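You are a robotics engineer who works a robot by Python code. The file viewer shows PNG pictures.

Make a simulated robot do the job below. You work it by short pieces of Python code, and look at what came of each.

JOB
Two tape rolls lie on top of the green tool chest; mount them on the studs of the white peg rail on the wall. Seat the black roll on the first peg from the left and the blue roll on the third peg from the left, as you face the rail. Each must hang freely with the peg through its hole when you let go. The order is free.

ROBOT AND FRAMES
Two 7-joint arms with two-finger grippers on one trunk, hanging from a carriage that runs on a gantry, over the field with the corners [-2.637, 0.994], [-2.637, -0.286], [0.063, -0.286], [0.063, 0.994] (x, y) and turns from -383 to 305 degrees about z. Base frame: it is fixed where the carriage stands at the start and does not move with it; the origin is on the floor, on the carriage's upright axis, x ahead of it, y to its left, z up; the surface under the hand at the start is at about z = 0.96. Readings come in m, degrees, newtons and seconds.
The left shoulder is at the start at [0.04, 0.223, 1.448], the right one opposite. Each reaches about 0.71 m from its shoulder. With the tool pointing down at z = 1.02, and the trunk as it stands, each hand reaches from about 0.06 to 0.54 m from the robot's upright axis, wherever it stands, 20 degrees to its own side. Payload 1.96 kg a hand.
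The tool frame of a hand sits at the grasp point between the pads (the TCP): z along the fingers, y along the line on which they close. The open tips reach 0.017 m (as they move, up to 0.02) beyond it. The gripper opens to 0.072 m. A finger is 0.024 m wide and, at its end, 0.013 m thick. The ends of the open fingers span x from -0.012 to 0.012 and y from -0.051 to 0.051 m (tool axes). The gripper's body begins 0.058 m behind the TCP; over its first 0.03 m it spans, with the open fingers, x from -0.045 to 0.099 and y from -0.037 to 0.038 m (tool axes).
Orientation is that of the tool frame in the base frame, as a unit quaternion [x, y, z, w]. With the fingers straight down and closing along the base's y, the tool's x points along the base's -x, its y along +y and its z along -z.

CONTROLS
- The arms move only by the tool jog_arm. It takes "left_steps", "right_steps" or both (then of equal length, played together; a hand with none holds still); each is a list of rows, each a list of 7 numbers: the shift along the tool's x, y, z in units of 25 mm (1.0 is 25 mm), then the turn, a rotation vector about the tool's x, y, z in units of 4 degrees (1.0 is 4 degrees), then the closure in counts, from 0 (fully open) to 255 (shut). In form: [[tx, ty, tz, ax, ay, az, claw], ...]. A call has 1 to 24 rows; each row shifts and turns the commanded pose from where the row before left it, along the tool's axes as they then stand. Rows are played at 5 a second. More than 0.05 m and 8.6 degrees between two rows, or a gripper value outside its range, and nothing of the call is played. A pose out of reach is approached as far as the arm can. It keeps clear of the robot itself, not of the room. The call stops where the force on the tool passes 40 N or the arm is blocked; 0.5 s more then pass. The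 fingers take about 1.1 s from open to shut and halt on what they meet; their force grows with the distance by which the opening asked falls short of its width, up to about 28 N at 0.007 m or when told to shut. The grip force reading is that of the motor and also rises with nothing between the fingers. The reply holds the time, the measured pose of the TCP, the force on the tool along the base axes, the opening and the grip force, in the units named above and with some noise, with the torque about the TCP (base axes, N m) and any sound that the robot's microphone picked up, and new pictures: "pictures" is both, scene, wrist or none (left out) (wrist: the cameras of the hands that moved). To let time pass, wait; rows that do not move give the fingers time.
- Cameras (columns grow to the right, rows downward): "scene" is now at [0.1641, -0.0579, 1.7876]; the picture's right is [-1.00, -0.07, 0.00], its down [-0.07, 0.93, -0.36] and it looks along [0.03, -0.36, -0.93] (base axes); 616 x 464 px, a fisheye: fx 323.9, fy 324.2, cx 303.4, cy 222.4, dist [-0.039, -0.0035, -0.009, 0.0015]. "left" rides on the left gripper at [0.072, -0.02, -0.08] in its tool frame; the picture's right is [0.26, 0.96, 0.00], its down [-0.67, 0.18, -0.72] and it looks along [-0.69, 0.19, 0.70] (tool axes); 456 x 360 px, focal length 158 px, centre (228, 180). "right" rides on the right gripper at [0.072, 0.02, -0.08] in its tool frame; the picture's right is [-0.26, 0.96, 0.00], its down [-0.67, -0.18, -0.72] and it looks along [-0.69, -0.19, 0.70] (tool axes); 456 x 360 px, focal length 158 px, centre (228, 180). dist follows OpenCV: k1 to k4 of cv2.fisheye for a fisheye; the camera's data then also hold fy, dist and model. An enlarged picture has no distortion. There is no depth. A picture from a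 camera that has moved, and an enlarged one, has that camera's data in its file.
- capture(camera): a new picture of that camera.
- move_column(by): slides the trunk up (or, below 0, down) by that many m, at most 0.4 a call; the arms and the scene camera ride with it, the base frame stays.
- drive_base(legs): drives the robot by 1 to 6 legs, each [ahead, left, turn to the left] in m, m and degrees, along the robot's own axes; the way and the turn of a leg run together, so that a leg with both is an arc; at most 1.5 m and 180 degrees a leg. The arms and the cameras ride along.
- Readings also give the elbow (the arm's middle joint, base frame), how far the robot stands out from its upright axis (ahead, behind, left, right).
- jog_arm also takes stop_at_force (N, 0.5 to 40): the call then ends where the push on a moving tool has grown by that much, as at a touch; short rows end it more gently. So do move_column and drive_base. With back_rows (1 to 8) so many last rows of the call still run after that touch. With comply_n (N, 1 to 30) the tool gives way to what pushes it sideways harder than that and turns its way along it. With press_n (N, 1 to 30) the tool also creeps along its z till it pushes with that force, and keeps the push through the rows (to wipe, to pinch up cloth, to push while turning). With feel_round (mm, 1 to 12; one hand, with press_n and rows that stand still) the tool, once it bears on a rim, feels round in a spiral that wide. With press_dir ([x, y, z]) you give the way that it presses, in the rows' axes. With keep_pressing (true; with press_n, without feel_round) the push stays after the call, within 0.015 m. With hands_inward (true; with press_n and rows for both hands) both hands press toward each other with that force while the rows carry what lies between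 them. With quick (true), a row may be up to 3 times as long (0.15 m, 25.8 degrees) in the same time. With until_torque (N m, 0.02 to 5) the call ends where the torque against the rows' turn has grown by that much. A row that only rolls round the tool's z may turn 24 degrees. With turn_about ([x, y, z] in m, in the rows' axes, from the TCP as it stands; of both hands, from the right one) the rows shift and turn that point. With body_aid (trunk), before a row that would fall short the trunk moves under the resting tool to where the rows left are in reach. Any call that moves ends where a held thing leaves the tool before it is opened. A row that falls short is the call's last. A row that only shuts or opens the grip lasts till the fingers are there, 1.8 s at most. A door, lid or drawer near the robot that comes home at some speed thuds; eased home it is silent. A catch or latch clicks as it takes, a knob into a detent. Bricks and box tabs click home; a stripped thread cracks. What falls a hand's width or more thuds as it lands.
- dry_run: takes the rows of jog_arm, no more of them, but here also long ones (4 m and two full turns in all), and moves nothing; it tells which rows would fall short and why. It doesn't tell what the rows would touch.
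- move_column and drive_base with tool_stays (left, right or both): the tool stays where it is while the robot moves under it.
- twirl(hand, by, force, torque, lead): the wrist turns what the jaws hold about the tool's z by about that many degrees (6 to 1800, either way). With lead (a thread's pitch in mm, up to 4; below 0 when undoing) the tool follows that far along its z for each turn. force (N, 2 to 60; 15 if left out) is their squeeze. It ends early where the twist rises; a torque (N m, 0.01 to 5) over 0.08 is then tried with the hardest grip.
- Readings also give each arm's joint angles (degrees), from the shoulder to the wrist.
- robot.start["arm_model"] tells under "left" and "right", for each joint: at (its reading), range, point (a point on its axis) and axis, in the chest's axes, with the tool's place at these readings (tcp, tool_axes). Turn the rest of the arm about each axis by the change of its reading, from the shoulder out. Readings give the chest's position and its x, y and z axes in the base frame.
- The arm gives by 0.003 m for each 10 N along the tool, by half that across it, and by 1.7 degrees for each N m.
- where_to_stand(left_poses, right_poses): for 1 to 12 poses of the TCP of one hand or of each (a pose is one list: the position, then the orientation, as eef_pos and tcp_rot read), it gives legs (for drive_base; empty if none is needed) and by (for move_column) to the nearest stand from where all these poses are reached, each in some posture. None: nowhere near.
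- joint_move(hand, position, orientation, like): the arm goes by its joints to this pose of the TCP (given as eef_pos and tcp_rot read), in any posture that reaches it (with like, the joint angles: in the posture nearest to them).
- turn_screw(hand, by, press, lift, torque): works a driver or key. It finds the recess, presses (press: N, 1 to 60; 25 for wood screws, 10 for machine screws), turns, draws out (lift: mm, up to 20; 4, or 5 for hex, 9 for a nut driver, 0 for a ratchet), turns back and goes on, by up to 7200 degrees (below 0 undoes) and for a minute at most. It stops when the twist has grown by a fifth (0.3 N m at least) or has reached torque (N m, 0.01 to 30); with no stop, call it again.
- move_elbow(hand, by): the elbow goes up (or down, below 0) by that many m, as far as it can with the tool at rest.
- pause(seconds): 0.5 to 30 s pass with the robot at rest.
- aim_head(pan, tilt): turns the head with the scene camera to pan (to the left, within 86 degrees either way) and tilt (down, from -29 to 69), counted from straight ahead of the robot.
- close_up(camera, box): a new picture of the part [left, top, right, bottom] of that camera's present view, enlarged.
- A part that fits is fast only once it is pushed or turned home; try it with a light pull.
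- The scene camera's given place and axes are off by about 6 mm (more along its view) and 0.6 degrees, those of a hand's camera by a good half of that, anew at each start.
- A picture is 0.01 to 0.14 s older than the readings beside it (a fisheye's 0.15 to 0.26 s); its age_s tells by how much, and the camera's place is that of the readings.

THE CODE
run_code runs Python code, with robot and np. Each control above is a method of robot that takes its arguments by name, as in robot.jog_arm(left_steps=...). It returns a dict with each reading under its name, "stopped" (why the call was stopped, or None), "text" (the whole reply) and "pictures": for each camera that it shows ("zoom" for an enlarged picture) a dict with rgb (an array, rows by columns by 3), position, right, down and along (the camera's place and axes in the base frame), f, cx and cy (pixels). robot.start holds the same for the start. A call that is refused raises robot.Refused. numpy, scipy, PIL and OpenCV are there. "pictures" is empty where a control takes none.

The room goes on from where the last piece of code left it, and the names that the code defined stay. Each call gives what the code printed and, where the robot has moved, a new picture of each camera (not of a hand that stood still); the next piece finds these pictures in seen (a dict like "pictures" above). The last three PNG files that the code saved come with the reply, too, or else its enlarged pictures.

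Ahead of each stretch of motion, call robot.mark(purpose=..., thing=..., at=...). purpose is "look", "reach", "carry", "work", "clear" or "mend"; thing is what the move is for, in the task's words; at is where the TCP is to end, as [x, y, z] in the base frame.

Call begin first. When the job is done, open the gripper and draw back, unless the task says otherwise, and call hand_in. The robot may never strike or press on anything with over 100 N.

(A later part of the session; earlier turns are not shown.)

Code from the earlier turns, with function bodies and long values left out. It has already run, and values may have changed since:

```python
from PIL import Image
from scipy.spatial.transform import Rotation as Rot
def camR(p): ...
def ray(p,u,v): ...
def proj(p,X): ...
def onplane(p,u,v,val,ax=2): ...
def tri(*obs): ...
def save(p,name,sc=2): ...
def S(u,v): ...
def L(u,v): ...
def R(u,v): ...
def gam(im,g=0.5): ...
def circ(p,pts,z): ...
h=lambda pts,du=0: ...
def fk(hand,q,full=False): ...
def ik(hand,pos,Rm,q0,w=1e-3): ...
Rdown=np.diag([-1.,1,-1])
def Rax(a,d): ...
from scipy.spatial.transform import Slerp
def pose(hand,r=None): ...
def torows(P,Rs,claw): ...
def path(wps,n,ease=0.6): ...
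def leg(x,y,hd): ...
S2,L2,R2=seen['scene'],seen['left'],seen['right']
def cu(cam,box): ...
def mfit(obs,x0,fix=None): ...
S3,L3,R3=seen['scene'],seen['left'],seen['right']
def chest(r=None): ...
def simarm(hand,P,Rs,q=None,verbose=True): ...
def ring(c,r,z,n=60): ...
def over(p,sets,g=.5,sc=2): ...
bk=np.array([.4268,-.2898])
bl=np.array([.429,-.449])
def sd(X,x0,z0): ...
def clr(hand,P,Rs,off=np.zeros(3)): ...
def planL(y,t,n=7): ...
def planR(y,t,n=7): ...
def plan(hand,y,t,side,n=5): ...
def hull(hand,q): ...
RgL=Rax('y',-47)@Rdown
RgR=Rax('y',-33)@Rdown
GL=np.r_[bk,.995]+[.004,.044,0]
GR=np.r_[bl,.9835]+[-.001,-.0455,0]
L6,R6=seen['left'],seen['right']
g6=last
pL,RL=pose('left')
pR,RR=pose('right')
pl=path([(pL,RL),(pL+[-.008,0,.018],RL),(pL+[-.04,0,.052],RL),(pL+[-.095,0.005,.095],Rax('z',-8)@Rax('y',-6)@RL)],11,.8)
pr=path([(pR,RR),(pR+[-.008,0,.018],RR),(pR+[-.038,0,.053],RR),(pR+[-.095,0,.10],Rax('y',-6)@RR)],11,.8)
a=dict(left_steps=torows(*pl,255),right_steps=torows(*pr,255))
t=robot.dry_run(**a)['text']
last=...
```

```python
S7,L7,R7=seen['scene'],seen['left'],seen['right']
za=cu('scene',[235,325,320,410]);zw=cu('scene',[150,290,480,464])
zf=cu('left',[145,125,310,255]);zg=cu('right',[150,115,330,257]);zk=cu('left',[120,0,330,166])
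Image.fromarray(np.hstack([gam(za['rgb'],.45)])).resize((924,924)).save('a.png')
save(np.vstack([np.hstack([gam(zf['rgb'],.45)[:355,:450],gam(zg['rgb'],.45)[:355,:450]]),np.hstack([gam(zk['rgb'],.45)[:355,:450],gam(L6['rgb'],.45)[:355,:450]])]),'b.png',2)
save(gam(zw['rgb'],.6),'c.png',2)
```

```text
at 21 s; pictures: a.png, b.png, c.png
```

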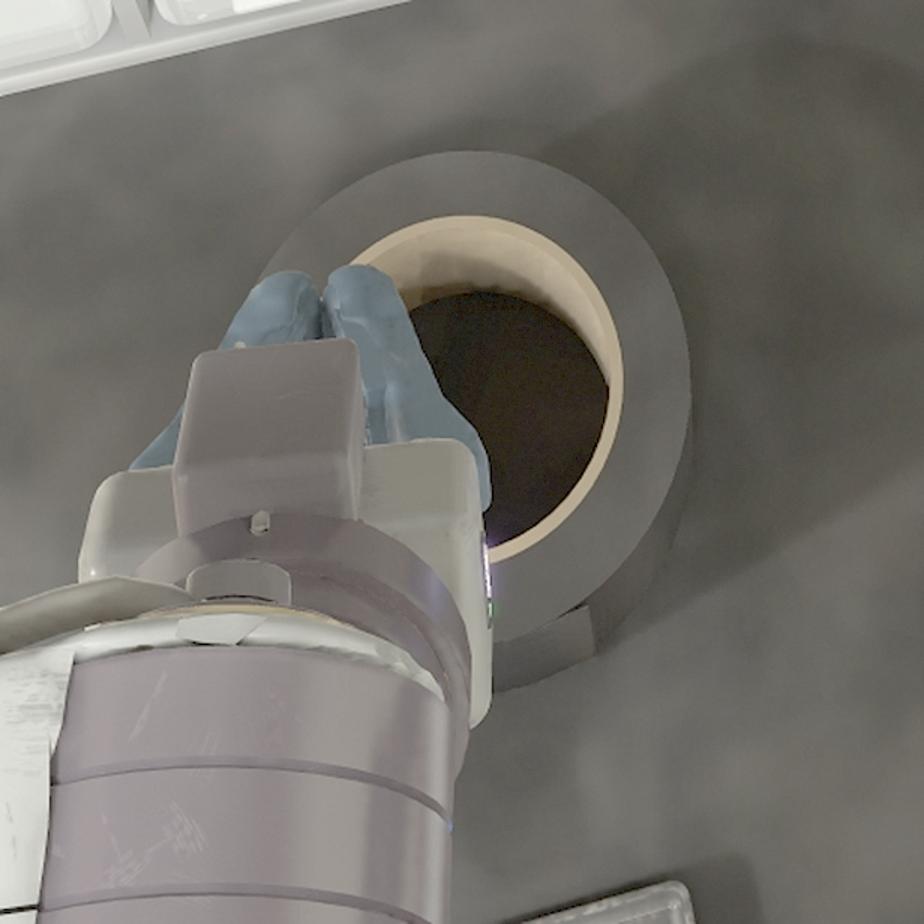

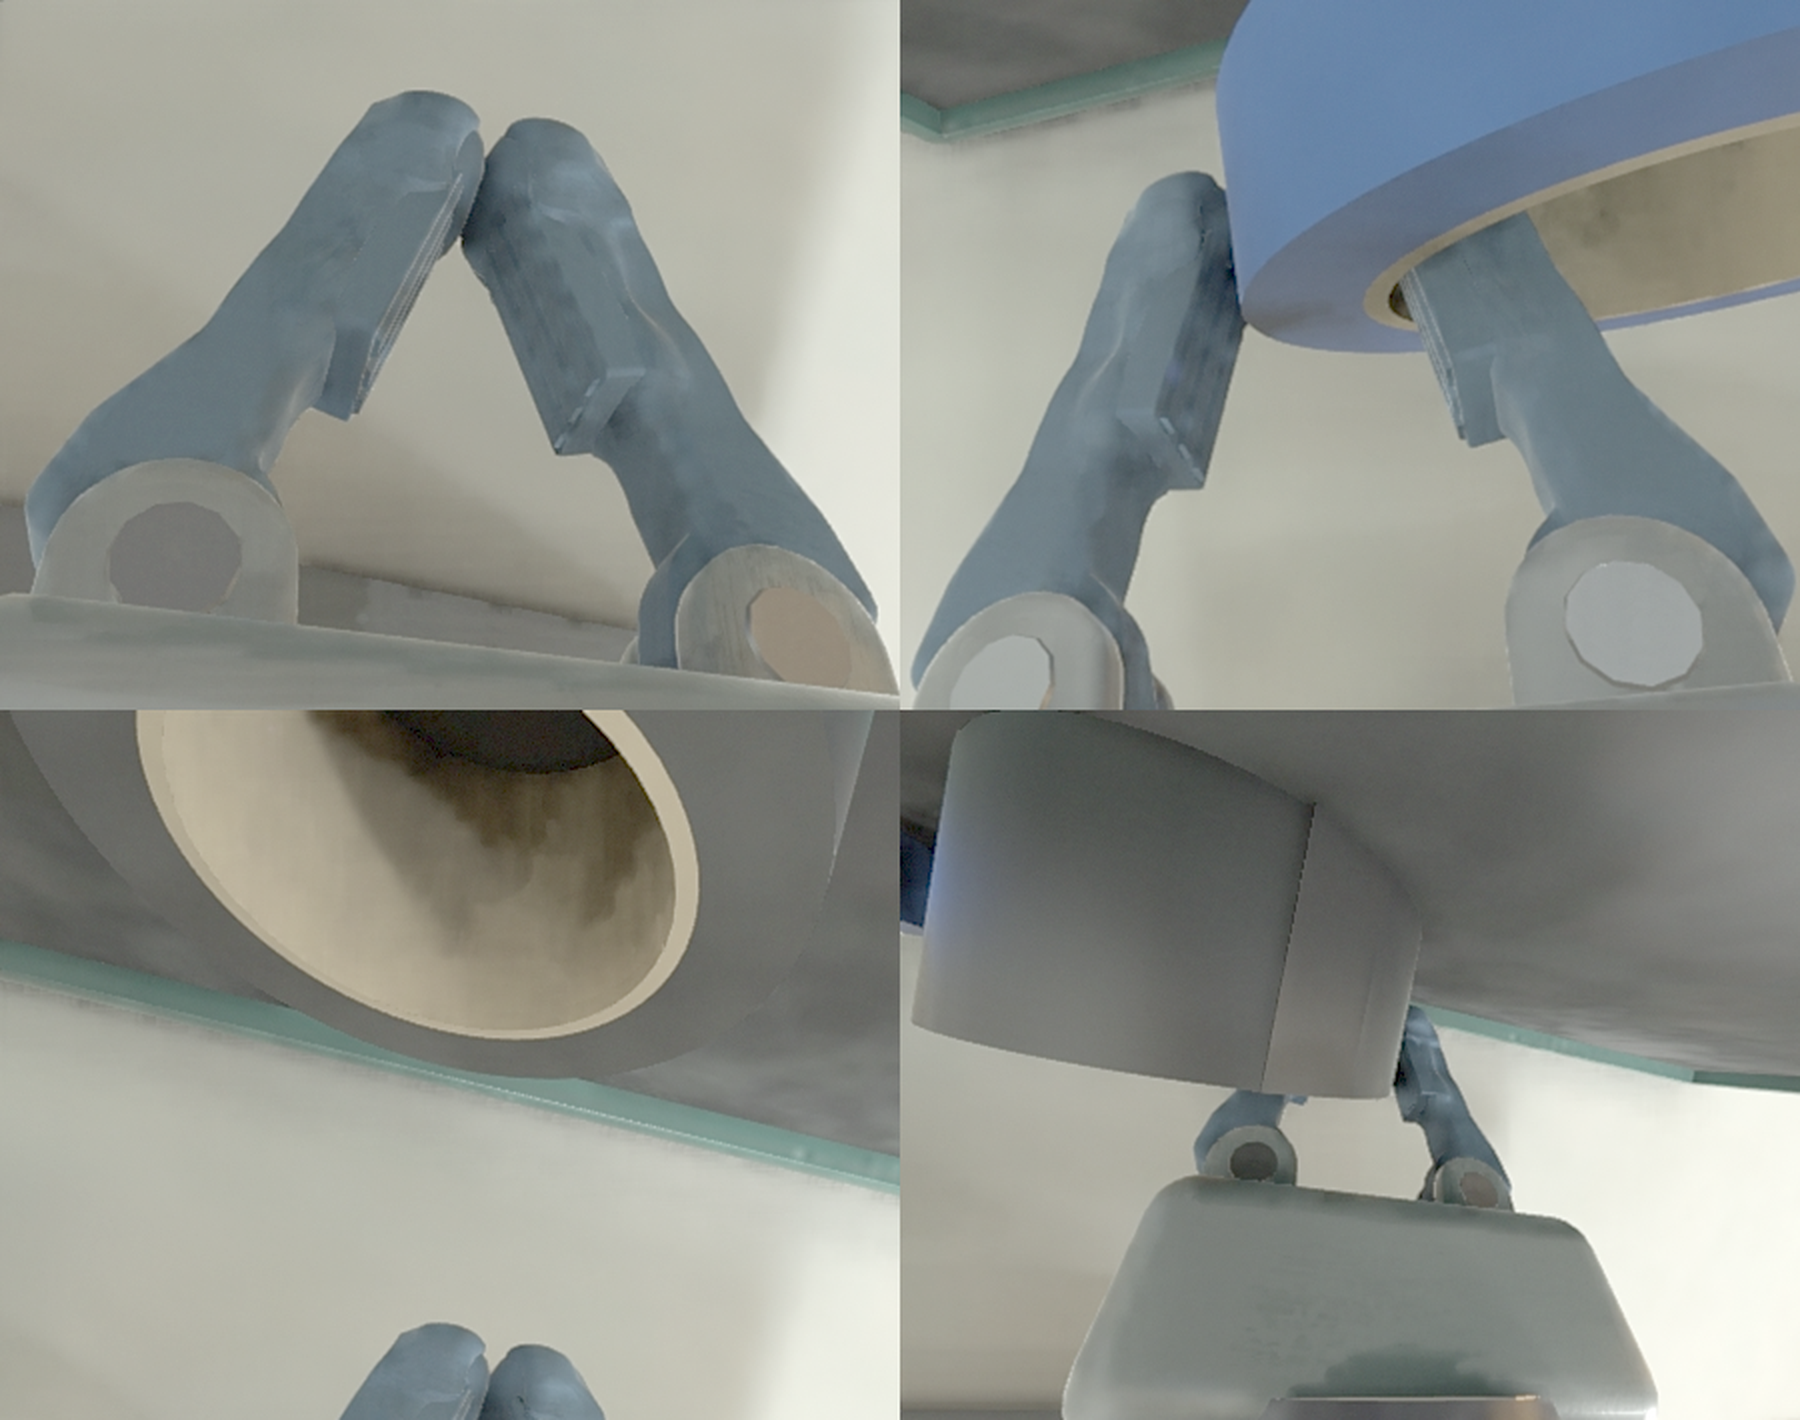

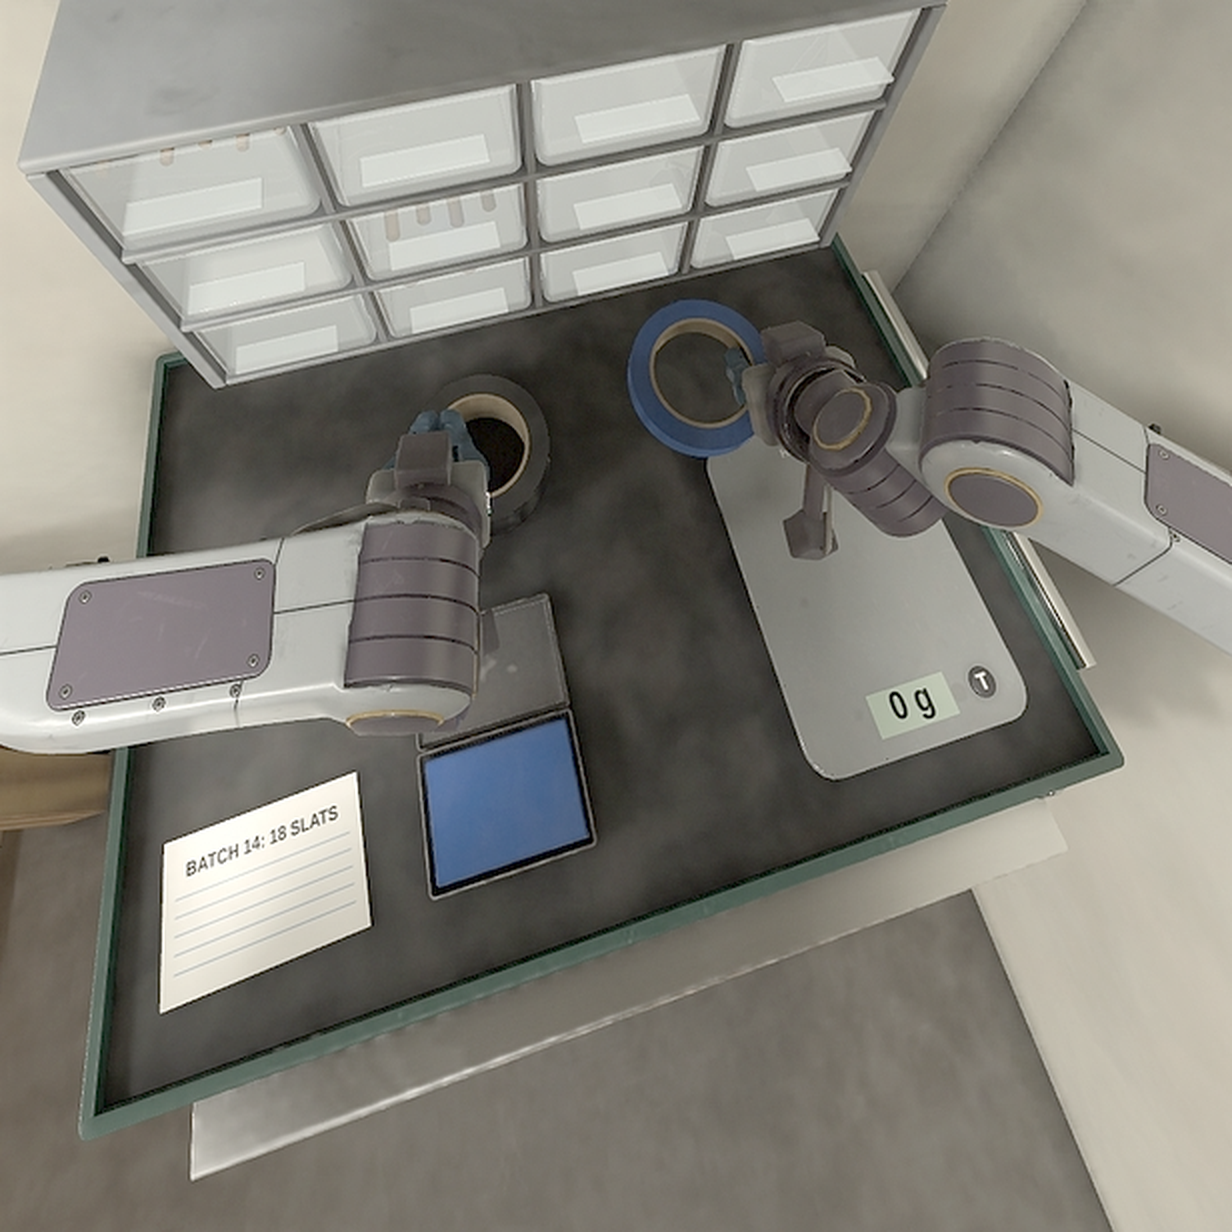

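```python
k=616/924
s_in=[(u*k,v*k) for u,v in[(470,230),(550,262),(600,335),(608,400),(585,475),(535,528),(400,243)]]
s_out=[(u*k,v*k) for u,v in[(470,151),(580,183),(660,265),(691,390),(665,510),(590,603),(350,185),(270,265)]]
l_in=h([(162,740-710),(200,850-710),(300,955-710),(420,1018-710),(520,1030-710),(620,1000-710),(675,890-710),(650,790-710),(595,720-710)])
print(circ(za,s_in,1.008),circ(za,s_out,1.008),circ(zk,l_in,1.008),sep='\n')
# same camera on the earlier, known place
print(onplane(S3,278,333,1.008))
bk2=circ(zk,l_in,1.008)[0][:2]
for psi,tl in((90,0),(90,-10),(75,0),(60,0),(60,10)):
    Rg=Rax('z',-psi)@Rax('y',-tl)@Rdown;G=np.r_[bk2,.985]-Rg[:,1]*.0475
    p0,R0_=pose('left');Rm=Slerp([0,1],Rot.from_matrix([R0_,Rg]))(.85).as_matrix()
    pl=path([(p0,R0_),(G+[-.008,0,.075],Rm),(G+[0,0,.055],Rg),(G,Rg)],20,.4)
    print(psi,tl,G,*clr('left',*pl),robot.dry_run(left_steps=torows(*pl,0))['text'])
```

```text
(array([ 0.3399, -0.2679,  0.0381]), np.float64(0.0003073083727041098))
(array([ 0.3397, -0.2689,  0.0577]), np.float64(0.0005967941039366279))
(array([ 0.3435, -0.2668,  0.0366]), np.float64(0.0006702416009036066))
[ 0.4147 -0.2915  1.008 ]
90 0 [ 0.296  -0.2668  0.985 ] 0.003 0.0 [  88.   -2.   64.   67.   65.   -8. -101.] every row is in reach
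90 -10 [ 0.296  -0.2668  0.985 ] 0.011 0.0 [  87.  -14.   59.   52.   74.  -13. -105.] every row is in reach
75 0 [ 0.2976 -0.2791  0.985 ] 0.001 0.0 [ 86.  -4.  67.  61.  68.  -7. -89.] every row is in reach
60 0 [ 0.3023 -0.2905  0.985 ] -0.003 0.0 [ 84.  -8.  69.  54.  70.  -7. -78.] every row is in reach
60 10 [ 0.3023 -0.2905  0.985 ] 0.004 0.0 [ 84.   4.  72.  72.  61.   3. -73.] every row is in reach
at 21 s; pictures: scene
```

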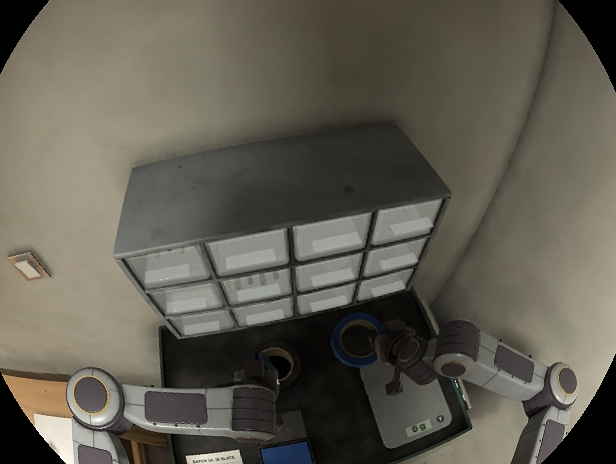

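```python
def intool(p,hand,r=None):
    t,Rm=pose(hand,r);q=dict(p)
    q['position']=Rm.T@(p['position']-t)
    for k in('right','down','along'): q[k]=Rm.T@p[k]
    return q
tf=intool(zf,'left');tg=intool(zg,'right')
print([onplane(tf,u/2,v/2,x,0) for u,v,x in((370,345,.012),(603,368,.012),(357,413,-.012),(555,453,-.012),(480,180,0))])
print([onplane(tg,(u-900)/2,v/2,x,0) for u,v,x in((1157,415,.012),(1450,357,.012),(1204,485,-.012),(1458,438,-.012),(1228,210,0))])
bk2=np.array([.346,-.267])
for lean in(7,9,11):
    Rg=Rax('y',-lean)@Rax('z',-90)@Rdown;G=np.r_[bk2,.9835]+[-.047-.017*np.sin(np.radians(lean)),0,0]
    p0,R0_=pose('left');Rm=Slerp([0,1],Rot.from_matrix([R0_,Rg]))(.6).as_matrix()
    pl=path([(p0,R0_),(G+[-.003,0.004,.088],Rm),(G+[-.005,0,.055],Rg),(G,Rg)],20,.4)
    print(lean,G,*clr('left',*pl),robot.dry_run(left_steps=torows(*pl,0))['text'])
```

```text
[array([ 0.012 , -0.0118, -0.0256]), array([ 0.012 ,  0.0114, -0.0233]), array([-0.012 , -0.0095, -0.0154]), array([-0.012 ,  0.0155, -0.0166]), array([0.   , 0.003, 0.019])]
[array([ 0.012 , -0.0114, -0.0306]), array([ 0.012 ,  0.0188, -0.0298]), array([-0.012 , -0.0156, -0.0231]), array([-0.012 ,  0.0177, -0.0221]), array([ 0.    , -0.0107,  0.0188])]
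7 [ 0.2969 -0.267   0.9835] 0.017 0.0 [ 88.   0.  64.  74.  64.   2. -96.] every row is in reach
9 [ 0.2963 -0.267   0.9835] 0.022 0.0 [ 88.   0.  64.  76.  64.   5. -95.] every row is in reach
11 [ 0.2958 -0.267   0.9835] 0.027 0.0 [ 88.   1.  65.  78.  64.   8. -94.] every row is in reach
at 21 s; pictures: scene
```

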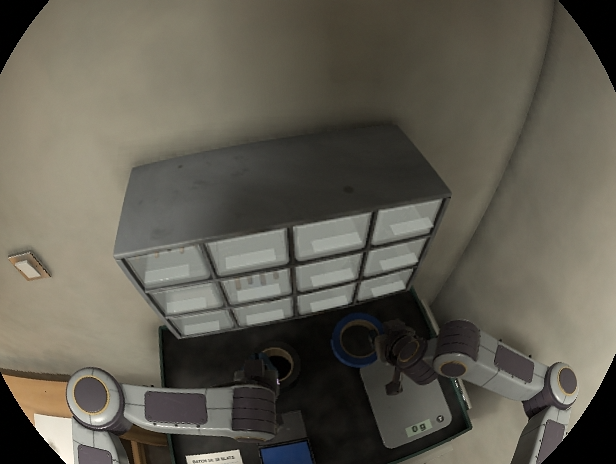

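```python
def rmax(rows):
    a=np.array(rows);return (np.linalg.norm(a[:,:3],axis=1).max()*.025).round(4),(np.linalg.norm(a[:,3:6],axis=1).max()*4).round(2)
Rg=Rax('y',-10)@Rax('z',-90)@Rdown;G=np.array([.296,-.267,.9875])
p0,R0_=pose('left');Rm=Slerp([0,1],Rot.from_matrix([R0_,Rg]))(.6).as_matrix()
n=18
pl=path([(p0,R0_),(G+[0,0.004,.088],Rm),(G+[-.003,0,.056],Rg),(G,Rg)],n,.75)
rows=torows(*pl,np.r_[np.linspace(235,90,8),[90]*(n-8)]);print(rmax(rows),clr('left',*pl))
t=robot.dry_run(left_steps=rows)['text'];print(t)
if t.startswith('every') and rmax(rows)[1]<8.6:
    robot.mark(purpose='mend',thing='black roll',at=G.tolist())
    last=robot.jog_arm(left_steps=rows);print(last['text'])
```

```text
(np.float64(0.0231), np.float64(7.69)) (np.float64(0.024), np.float64(0.0), array([ 89.,   1.,  65.,  78.,  64.,   6., -94.]))
every row is in reach
clock: 25.0
left_eef_pos: [0.2959, -0.2671, 0.9871]
left_tcp_rot: [0.704, 0.704, 0.06, 0.062]
left_ft_force: [-0.2, -1.0, 0.1]
left_ft_torque: [0.03, 0.0, -0.01]
left_gripper_width: 0.0461
left_gripper_force: 0.0
left_joint angles: [93.6, -1.4, 56.6, 80.0, 57.5, 0.8, -89.1]
left_elbow: [0.2157, -0.093, 1.329]
right_eef_pos: [0.3312, -0.4943, 1.0828]
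right_tcp_rot: [-0.003, 0.943, -0.004, 0.332]
right_ft_force: [-0.2, -0.4, -0.3]
right_ft_torque: [-0.08, -0.01, 0.0]
right_gripper_width: 0.0176
right_gripper_force: 27.5
right_joint angles: [71.4, 47.7, 103.3, 107.3, 62.1, 39.6, -54.1]
right_elbow: [0.0563, -0.6683, 1.2704]
left joints allow a turn about the tool's z of: [110.0, -280.0]
trunk travel left (down, up): [-0.651, 0.189]
robot x, y, heading: [-0.1113, -0.2399, -7.8]
stands out: [0.499, 0.094, 0.284, 0.464]
chest position: [-0.1112, -0.2417, 1.3287]
chest axes: [[0.9902, -0.1397, 0.0], [0.1397, 0.9902, 0.0], [0.0, 0.0, 1.0]]
head pan, tilt: [-5.1, 48.0]
at 25 s; pictures: scene, left
```

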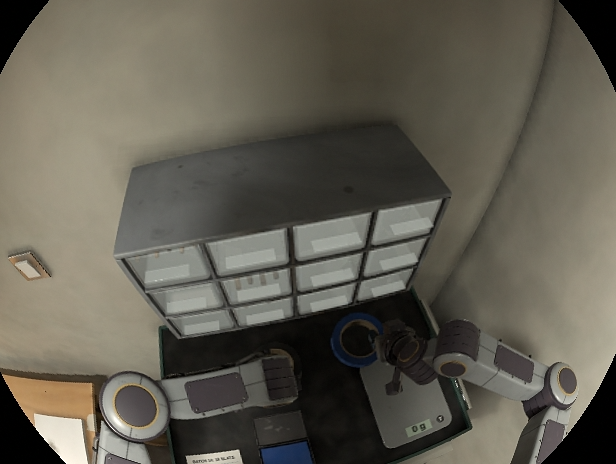

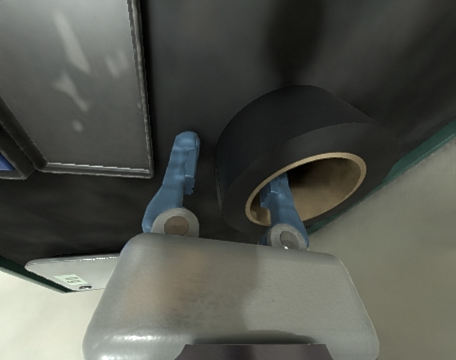

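```python
L8=seen['left'];zk8=cu('left',[205,75,410,237])
Image.fromarray(over(zk8,[ring(bk2,.0575,.96),ring(bk2,.0575,1.008),ring(bk2,.038,1.008)])).save('a.png')
robot.mark(purpose='mend',thing='black roll',at=(G+[-.004,0,.02]).tolist())
last=g8=robot.jog_arm(left_steps=[[0,0,0,0,0,0,255]],pictures='wrist');L9=last['pictures']['left']
print({k:v for k,v in last.items() if k.startswith('left_')})
pL,RL=pose('left')
rows=torows(*path([(pL,RL),(pL+[-.004,0,.02],RL)],4,.8),255)+[[0,0,0,0,0,0,255]]*3
last=robot.jog_arm(left_steps=rows);print({k:v for k,v in last.items() if k.startswith('left_') or 'mean' in k},last['stopped'])
save(gam(L9['rgb'],.6),'b.png',1)
```

```text
{'left_eef_pos': [0.2959, -0.2669, 0.9876], 'left_tcp_rot': [0.704, 0.705, 0.059, 0.061], 'left_ft_force': [0.6, -0.8, 0.3], 'left_mean force': [0.22, -0.29, 0.28], 'left_ft_torque': [-0.02, 0.13, -0.02], 'left_gripper_width': 0.0198, 'left_gripper_force': 27.5, 'left_joint angles': [93.7, -1.3, 56.7, 80.0, 57.5, 0.5, -89.1], 'left_elbow': [0.2137, -0.0927, 1.3272]}
{'left_eef_pos': [0.2909, -0.2657, 1.0071], 'left_tcp_rot': [0.704, 0.705, 0.059, 0.061], 'left_ft_force': [0.0, -0.1, -2.9], 'left_mean force': [0.18, -0.06, -2.48], 'left_ft_torque': [0.02, 0.14, 0.03], 'left_gripper_width': 0.0198, 'left_gripper_force': 27.7, 'left_joint angles': [96.9, -0.4, 58.4, 83.8, 59.5, -0.3, -87.0], 'left_elbow': [0.2109, -0.0885, 1.3431], 'right_mean force': [0.15, 0.04, -1.23]} None
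at 28 s; pictures: scene, left, a.png, b.png
```

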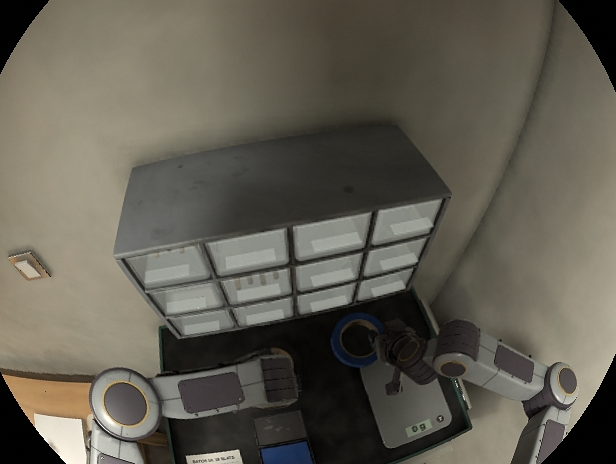

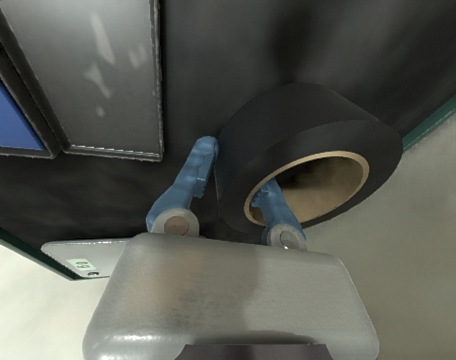

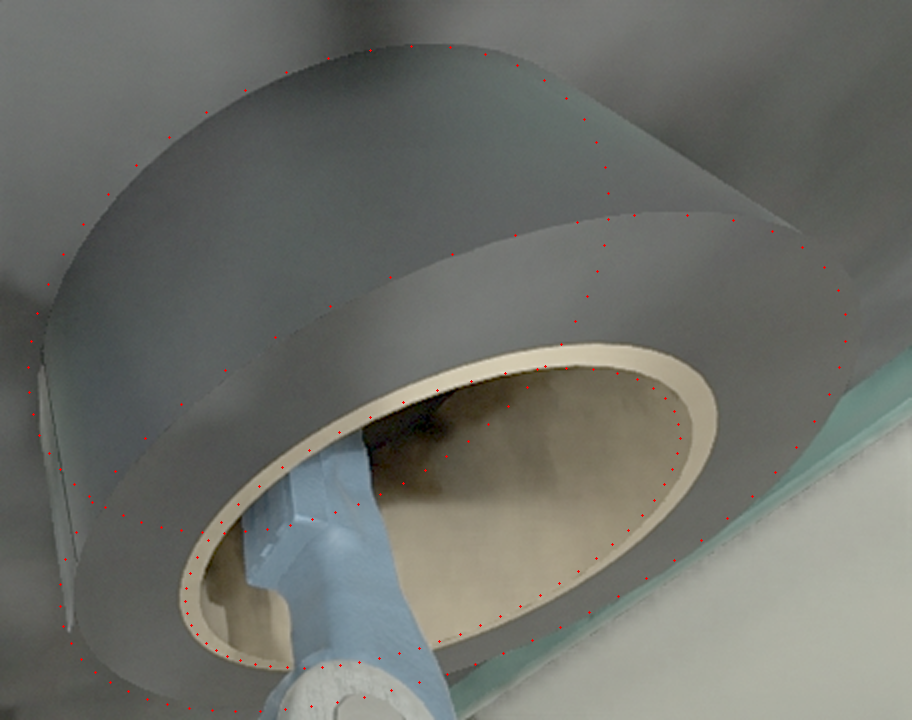

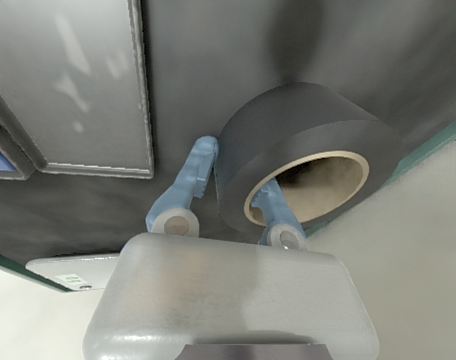

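```python
def rollpts(c,n,ro,hh):
    u=np.cross(n,[.3,.5,.8]);u/=np.linalg.norm(u);v=np.cross(n,u);th=np.linspace(0,2*np.pi,48,endpoint=False)
    return np.vstack([c+n*t+ro*(np.outer(np.cos(th),u)+np.outer(np.sin(th),v)) for t in hh])
# roll in the tool frame: centre of the near face, axis away from the hand
t_,R_=pose('left',g8);cK=R_.T@(np.array([.347,-.267,1.008])-t_);nK=R_.T@np.array([0,0,-1.])
t_,R_=pose('right',g6);cB=R_.T@(np.array([.429,-.449,.985])-t_);nB=R_.T@np.array([0,0,-1.])
print(cK,nK,cB,nB)
c0,C0=chest();o0=np.r_[c0[:2],0]
def W(v): return o0+C0@np.array(v)
pL,RL=pose('left');pR,RR=pose('right')
for ang in(45,60):
    RLc=C0@Rax('y',-ang-10)@Rax('z',-90)@Rdown;RRc=C0@Rax('y',-33-60)@Rdown
    mid=lambda A,B,t:Slerp([0,1],Rot.from_matrix([A,B]))(t).as_matrix()
    pl=path([(pL,RL),(pL+[-.025,.01,.05],mid(RL,RLc,.25)),(W([.335,.07,1.12]),RLc)],14,.7)
    pr=path([(pR,RR),(W([.39,-.17,1.15]),RRc)],14,.7)
    print(ang,clr('left',*pl),clr('right',*pr))
    print(min(min(sd(X,.35,1.22),sd(X,.335,1.24)) for X in[rollpts(cK,nK,.058,(0,.048))@Rm.T+p for p,Rm in zip(*pl)]),min(min(sd(X,.35,1.22),sd(X,.335,1.24)) for X in[rollpts(cB,nB,.056,(0,.025))@Rm.T+p for p,Rm in zip(*pr)]))
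    print('cam low',min((p+Rm@[.106,.02,-.09])[2] for p,Rm in zip(*pr)))
    a=dict(left_steps=torows(*pl,255),right_steps=torows(*pr,255));print(rmax(a['left_steps']),rmax(a['right_steps']),robot.dry_run(**a)['text'])
    for hnd,pp in(('left',pl),('right',pr)):
        q=simarm(hnd,*pp,verbose=False);print(fk(hnd,q,True)[2][3])
```

```text
[-0.0002  0.0538 -0.0115] [ 0.0029 -0.1691  0.9856] [-0.0036  0.0452 -0.0016] [0.5445 0.0063 0.8387]
45 (np.float64(0.035), np.float64(0.053), array([123., -22.,  52., 136.,  83.,  35., -17.])) (np.float64(0.052), np.float64(0.101), array([  26.,   44.,   93.,  129.,  -83.,   24., -171.]))
0.046494597374815504 0.05346174818275177
cam low 1.0393735391221608
(np.float64(0.0158), np.float64(4.4)) (np.float64(0.0104), np.float64(5.25)) every row is in reach
[0.2441 0.1028 0.1124]
[ 0.1314 -0.3849 -0.1844]
60 (np.float64(0.035), np.float64(0.485), array([124., -22.,  48., 135.,  83.,  41., -17.])) (np.float64(0.052), np.float64(0.101), array([  26.,   44.,   93.,  129.,  -83.,   24., -171.]))
0.04354700847762778 0.05346174818275177
cam low 1.0393735391221608
(np.float64(0.0158), np.float64(5.83)) (np.float64(0.0104), np.float64(5.25)) left hand would fall short: row 10, 11, 12 (row 10: joint 2, 5 at its end (1 is at the shoulder); short by 0.005 m and 3.0 degrees; another posture of the arm reaches the last pose; with body_aid the robot looks for a place from which the rows are in reach)
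[0.2445 0.1041 0.1131]
[ 0.1314 -0.3849 -0.1844]
at 28 s; pictures: scene
```

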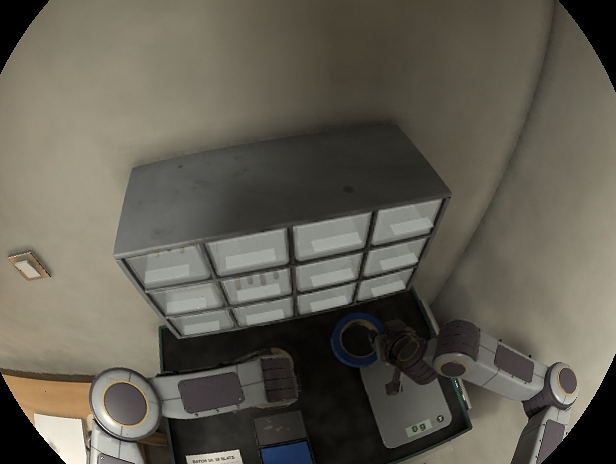

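```python
def seq(hand,paths):
    q=np.array(last[hand+'_joint angles']);out=[]
    for pp in paths:
        q=simarm(hand,*pp,q=q,verbose=False);out.append((q.round(0),fk(hand,q,True)[2][3].round(2)))
    return out
RLf=C0@Rax('y',-95)@Rax('z',-90)@Rdown;RRf=C0@Rax('y',-118)@Rdown
for P,ang,yw in(([.36,.11,1.11],45,0),([.36,.09,1.11],50,-15),([.37,.13,1.12],55,-15)):
    RLc=C0@Rax('z',yw)@Rax('y',-ang-10)@Rax('z',-90)@Rdown
    pl=path([(pL,RL),(pL+[-.012,.015,.05],mid(RL,RLc,.25)),(W(P),RLc)],14,.7)
    print('L',P,ang,yw,seq('left',[pl,path([(W(P),RLc),(W([.52,.085,1.3]),RLf)],10),path([(W([.52,.085,1.3]),RLf),(W([.6,.085,1.29]),RLf)],5)]))
    print(clr('left',*pl)[:2],min(min(sd(X,.35,1.22),sd(X,.335,1.24)) for X in[rollpts(cK,nK,.058,(0,.048))@Rm.T+p for p,Rm in zip(*pl)]),robot.dry_run(left_steps=torows(*pl,255))['text'])
for P,ang,yw in(([.44,-.19,1.14],50,0),([.43,-.17,1.14],55,15),([.43,-.19,1.15],60,15)):
    RRc=C0@Rax('z',yw)@Rax('y',-ang-33)@Rdown
    pr=path([(pR,RR),(W(P),RRc)],14,.7)
    print('R',P,ang,yw,seq('right',[pr,path([(W(P),RRc),(W([.52,-.13,1.35]),RRf)],10),path([(W([.52,-.13,1.35]),RRf),(W([.6,-.13,1.33]),RRf)],5)]))
    print(min(min(sd(X,.35,1.22),sd(X,.335,1.24)) for X in[rollpts(cB,nB,.056,(0,.025))@Rm.T+p for p,Rm in zip(*pr)]),robot.dry_run(right_steps=torows(*pr,255))['text'])
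```

```text
L [0.36, 0.11, 1.11] 45 0 [(array([118., -15.,  43., 136.,  83.,  46., -21.]), array([0.27, 0.14, 0.1 ])), (array([134., -14.,  35., 107.,  72.,  58., -43.]), array([0.24, 0.15, 0.16])), (array([128., -18.,  19.,  87.,  42.,  51., -63.]), array([0.25, 0.14, 0.13]))]
(np.float64(0.035), np.float64(0.0)) 0.031143005905203375 every row is in reach
L [0.36, 0.09, 1.11] 50 -15 [(array([117., -20.,  35., 137.,  83.,  63., -19.]), array([0.26, 0.12, 0.09])), (array([134., -14.,  34., 107.,  72.,  57., -42.]), array([0.24, 0.14, 0.16])), (array([128., -18.,  19.,  87.,  42.,  51., -62.]), array([0.25, 0.13, 0.13]))]
(np.float64(0.035), np.float64(0.0)) 0.03421377347200111 every row is in reach
L [0.37, 0.13, 1.12] 55 -15 [(array([104.,  21.,  49., 140.,  79.,  81., -65.]), array([0.29, 0.3 , 0.04])), (array([113.,  18.,  67., 109.,  65.,  80., -93.]), array([0.28, 0.28, 0.09])), (array([122.,   3.,  38.,  89.,  32.,  62., -97.]), array([0.27, 0.22, 0.12]))]
(np.float64(0.035), np.float64(0.0)) 0.019818454850169535 every row is in reach
R [0.44, -0.19, 1.14] 50 0 [(array([  52.,   47.,   74.,  123.,  -83.,   48., -157.]), array([ 0.19, -0.4 , -0.13])), (array([  67.,   31.,   91.,  105.,  -76.,   38., -159.]), array([ 0.26, -0.33, -0.09])), (array([  68.,   24.,   94.,   79.,  -60.,   31., -137.]), array([ 0.27, -0.3 , -0.09]))]
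0.03511127880052193 every row is in reach
R [0.43, -0.17, 1.14] 55 15 [(array([  43.,   58.,   85.,  125.,  -59.,   30., -142.]), array([ 0.15, -0.43, -0.12])), (array([  60.,   30.,  100.,  106.,  -71.,   34., -162.]), array([ 0.25, -0.33, -0.11])), (array([  63.,   23.,  103.,   80.,  -57.,   27., -142.]), array([ 0.27, -0.3 , -0.11]))]
0.04536981386566874 every row is in reach
R [0.43, -0.19, 1.15] 60 15 [(array([  41.,   61.,   86.,  124.,  -60.,   23., -141.]), array([ 0.14, -0.44, -0.12])), (array([  59.,   30.,  102.,  106.,  -70.,   33., -163.]), array([ 0.25, -0.33, -0.12])), (array([  62.,   23.,  104.,   80.,  -56.,   26., -143.]), array([ 0.26, -0.3 , -0.11]))]
0.036278376377306396 every row is in reach
at 28 s; pictures: scene
```

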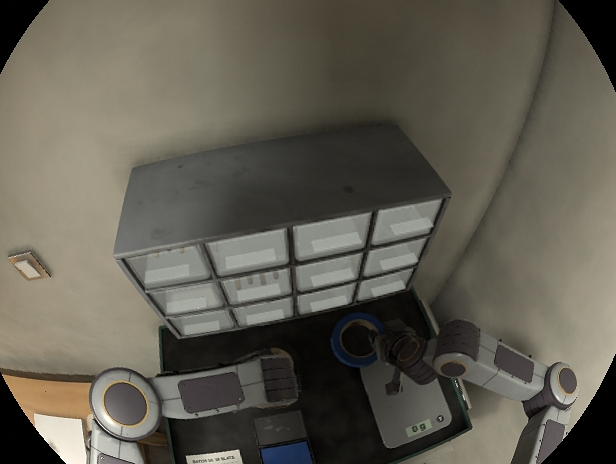

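```python
RLc=C0@Rax('y',-30-10)@Rax('z',-90)@Rdown;RRc=C0@Rax('z',15)@Rax('y',-55-33)@Rdown
pl=path([(pL,RL),(pL+[-.012,.012,.045],mid(RL,RLc,.3)),(W([.37,.075,1.095]),RLc)],13,.8)
pr=path([(pR,RR),(W([.43,-.17,1.14]),RRc)],13,.8)
a=dict(left_steps=torows(*pl,255),right_steps=torows(*pr,255))
m=min(min(sd(X,.35,1.22),sd(X,.335,1.24)) for X in[rollpts(cK,nK,.058,(0,.048))@Rm.T+p for p,Rm in zip(*pl)])
t=robot.dry_run(**a)['text'];print(t,m,clr('left',*pl),rmax(a['right_steps']))
def brief(r):
    print('\n'.join(l for l in r['text'].split('\n') if not l.startswith(('trunk','chest axes','head','stands')) and 'allow a turn' not in l))
if t.startswith('every') and m>.02:
    robot.mark(purpose='carry',thing='black roll and blue roll',at=pl[0][-1].tolist())
    last=robot.jog_arm(**a);brief(last)
```

```text
every row is in reach 0.05252174563790764 (np.float64(0.035), np.float64(0.0), array([112.,   4.,  58., 125.,  72.,  33., -59.])) (np.float64(0.0079), np.float64(5.34))
clock: 30.8
left_eef_pos: [0.2647, -0.2219, 1.094]
left_tcp_rot: [0.709, 0.616, 0.228, 0.258]
left_ft_force: [0.2, -0.2, -2.0]
left_ft_torque: [-0.03, 0.11, 0.03]
left_gripper_width: 0.0198
left_gripper_force: 28.1
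left_joint angles: [114.3, 1.5, 56.2, 125.2, 70.7, 32.4, -57.0]
left_elbow: [0.1983, -0.0765, 1.4215]
right_eef_pos: [0.291, -0.4704, 1.1403]
right_tcp_rot: [-0.042, 0.718, 0.04, 0.694]
right_ft_force: [0.8, -1.0, -1.2]
right_ft_torque: [-0.07, 0.04, -0.01]
right_gripper_width: 0.0176
right_gripper_force: 27.6
right_joint angles: [44.2, 57.2, 83.8, 124.6, -59.3, 30.3, -142.5]
right_elbow: [-0.0184, -0.6864, 1.2066]
robot x, y, heading: [-0.1113, -0.2399, -7.8]
chest position: [-0.1113, -0.2417, 1.3283]
at 31 s; pictures: scene, right, left
```

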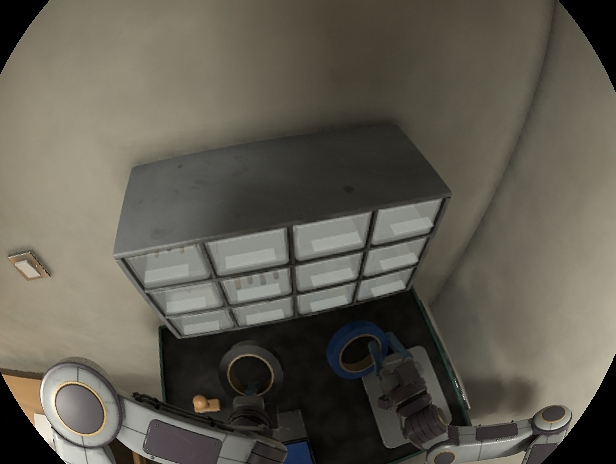

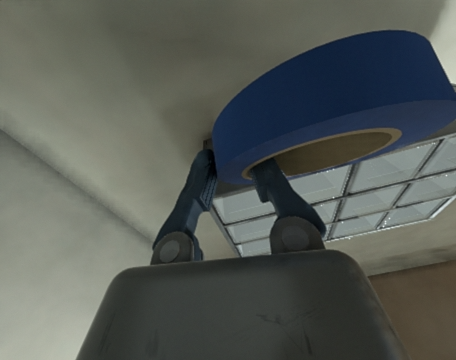

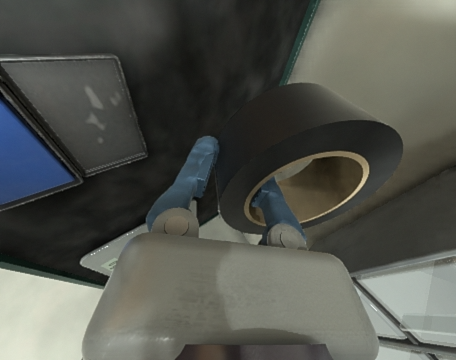

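```python
robot.mark(purpose='carry',thing='black roll and blue roll',at=[-0.285,-0.57,1.095])
last=robot.drive_base(legs=[leg(-0.36,-0.20,-90)]);brief(last)
```

```text
clock: 38.5
left_eef_pos: [-0.1422, -0.5724, 1.0939]
left_tcp_rot: [0.929, 0.134, 0.051, 0.34]
left_ft_force: [0.2, 0.3, -1.9]
left_ft_torque: [0.09, 0.01, 0.03]
left_gripper_width: 0.0198
left_gripper_force: 27.5
left_joint angles: [114.3, 1.5, 56.2, 125.1, 70.6, 32.3, -57.2]
left_elbow: [-0.0377, -0.4529, 1.423]
right_eef_pos: [-0.358, -0.6991, 1.1403]
right_tcp_rot: [0.352, 0.628, -0.339, 0.606]
right_ft_force: [-0.4, 0.1, -0.9]
right_ft_torque: [0.02, 0.03, 0.01]
right_gripper_width: 0.0176
right_gripper_force: 28.1
right_joint angles: [44.3, 57.3, 83.9, 124.8, -59.3, 30.4, -142.5]
right_elbow: [-0.6856, -0.5054, 1.2049]
robot x, y, heading: [-0.3185, -0.2376, -73.2]
chest position: [-0.3187, -0.2374, 1.3293]
stops so far: 1
stopped in leg 1: the robot was blocked (the scanner: something stands in the base's way); the commanded pose is now the measured one
at 39 s; pictures: scene, right, left
```

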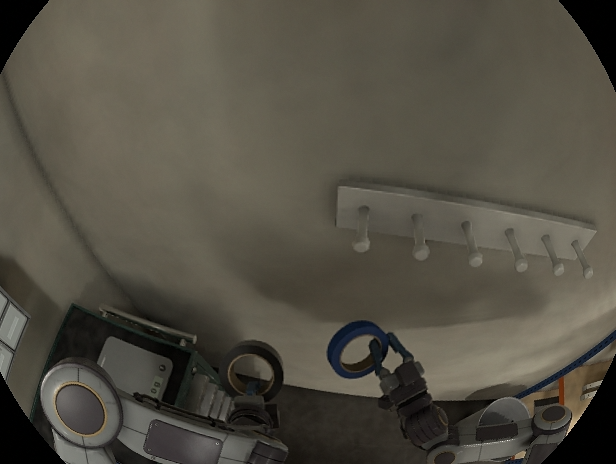

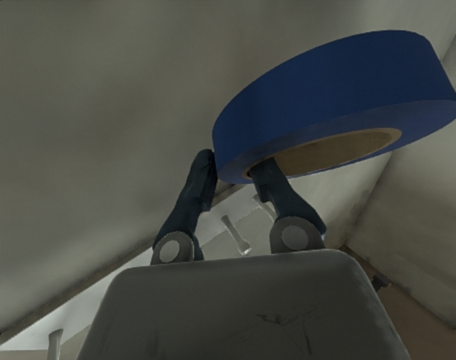

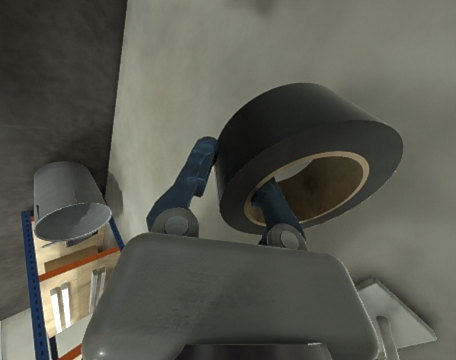

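```python
S10,L10,R10=seen['scene'],seen['left'],seen['right'];g10=last
zp5=cu('scene',[325,150,495,320]);zq=cu('scene',[430,320,616,464]);zq2=cu('left',[0,150,200,360])
save(gam(zp5['rgb'],.7),'a.png',2);save(gam(zq['rgb'],.7),'b.png',2);save(gam(S2['rgb'],.7),'c.png',2)
print(S10['position'])
```

```text
[-0.2557 -0.4727  1.6931]
at 39 s; pictures: a.png, b.png, c.png
```

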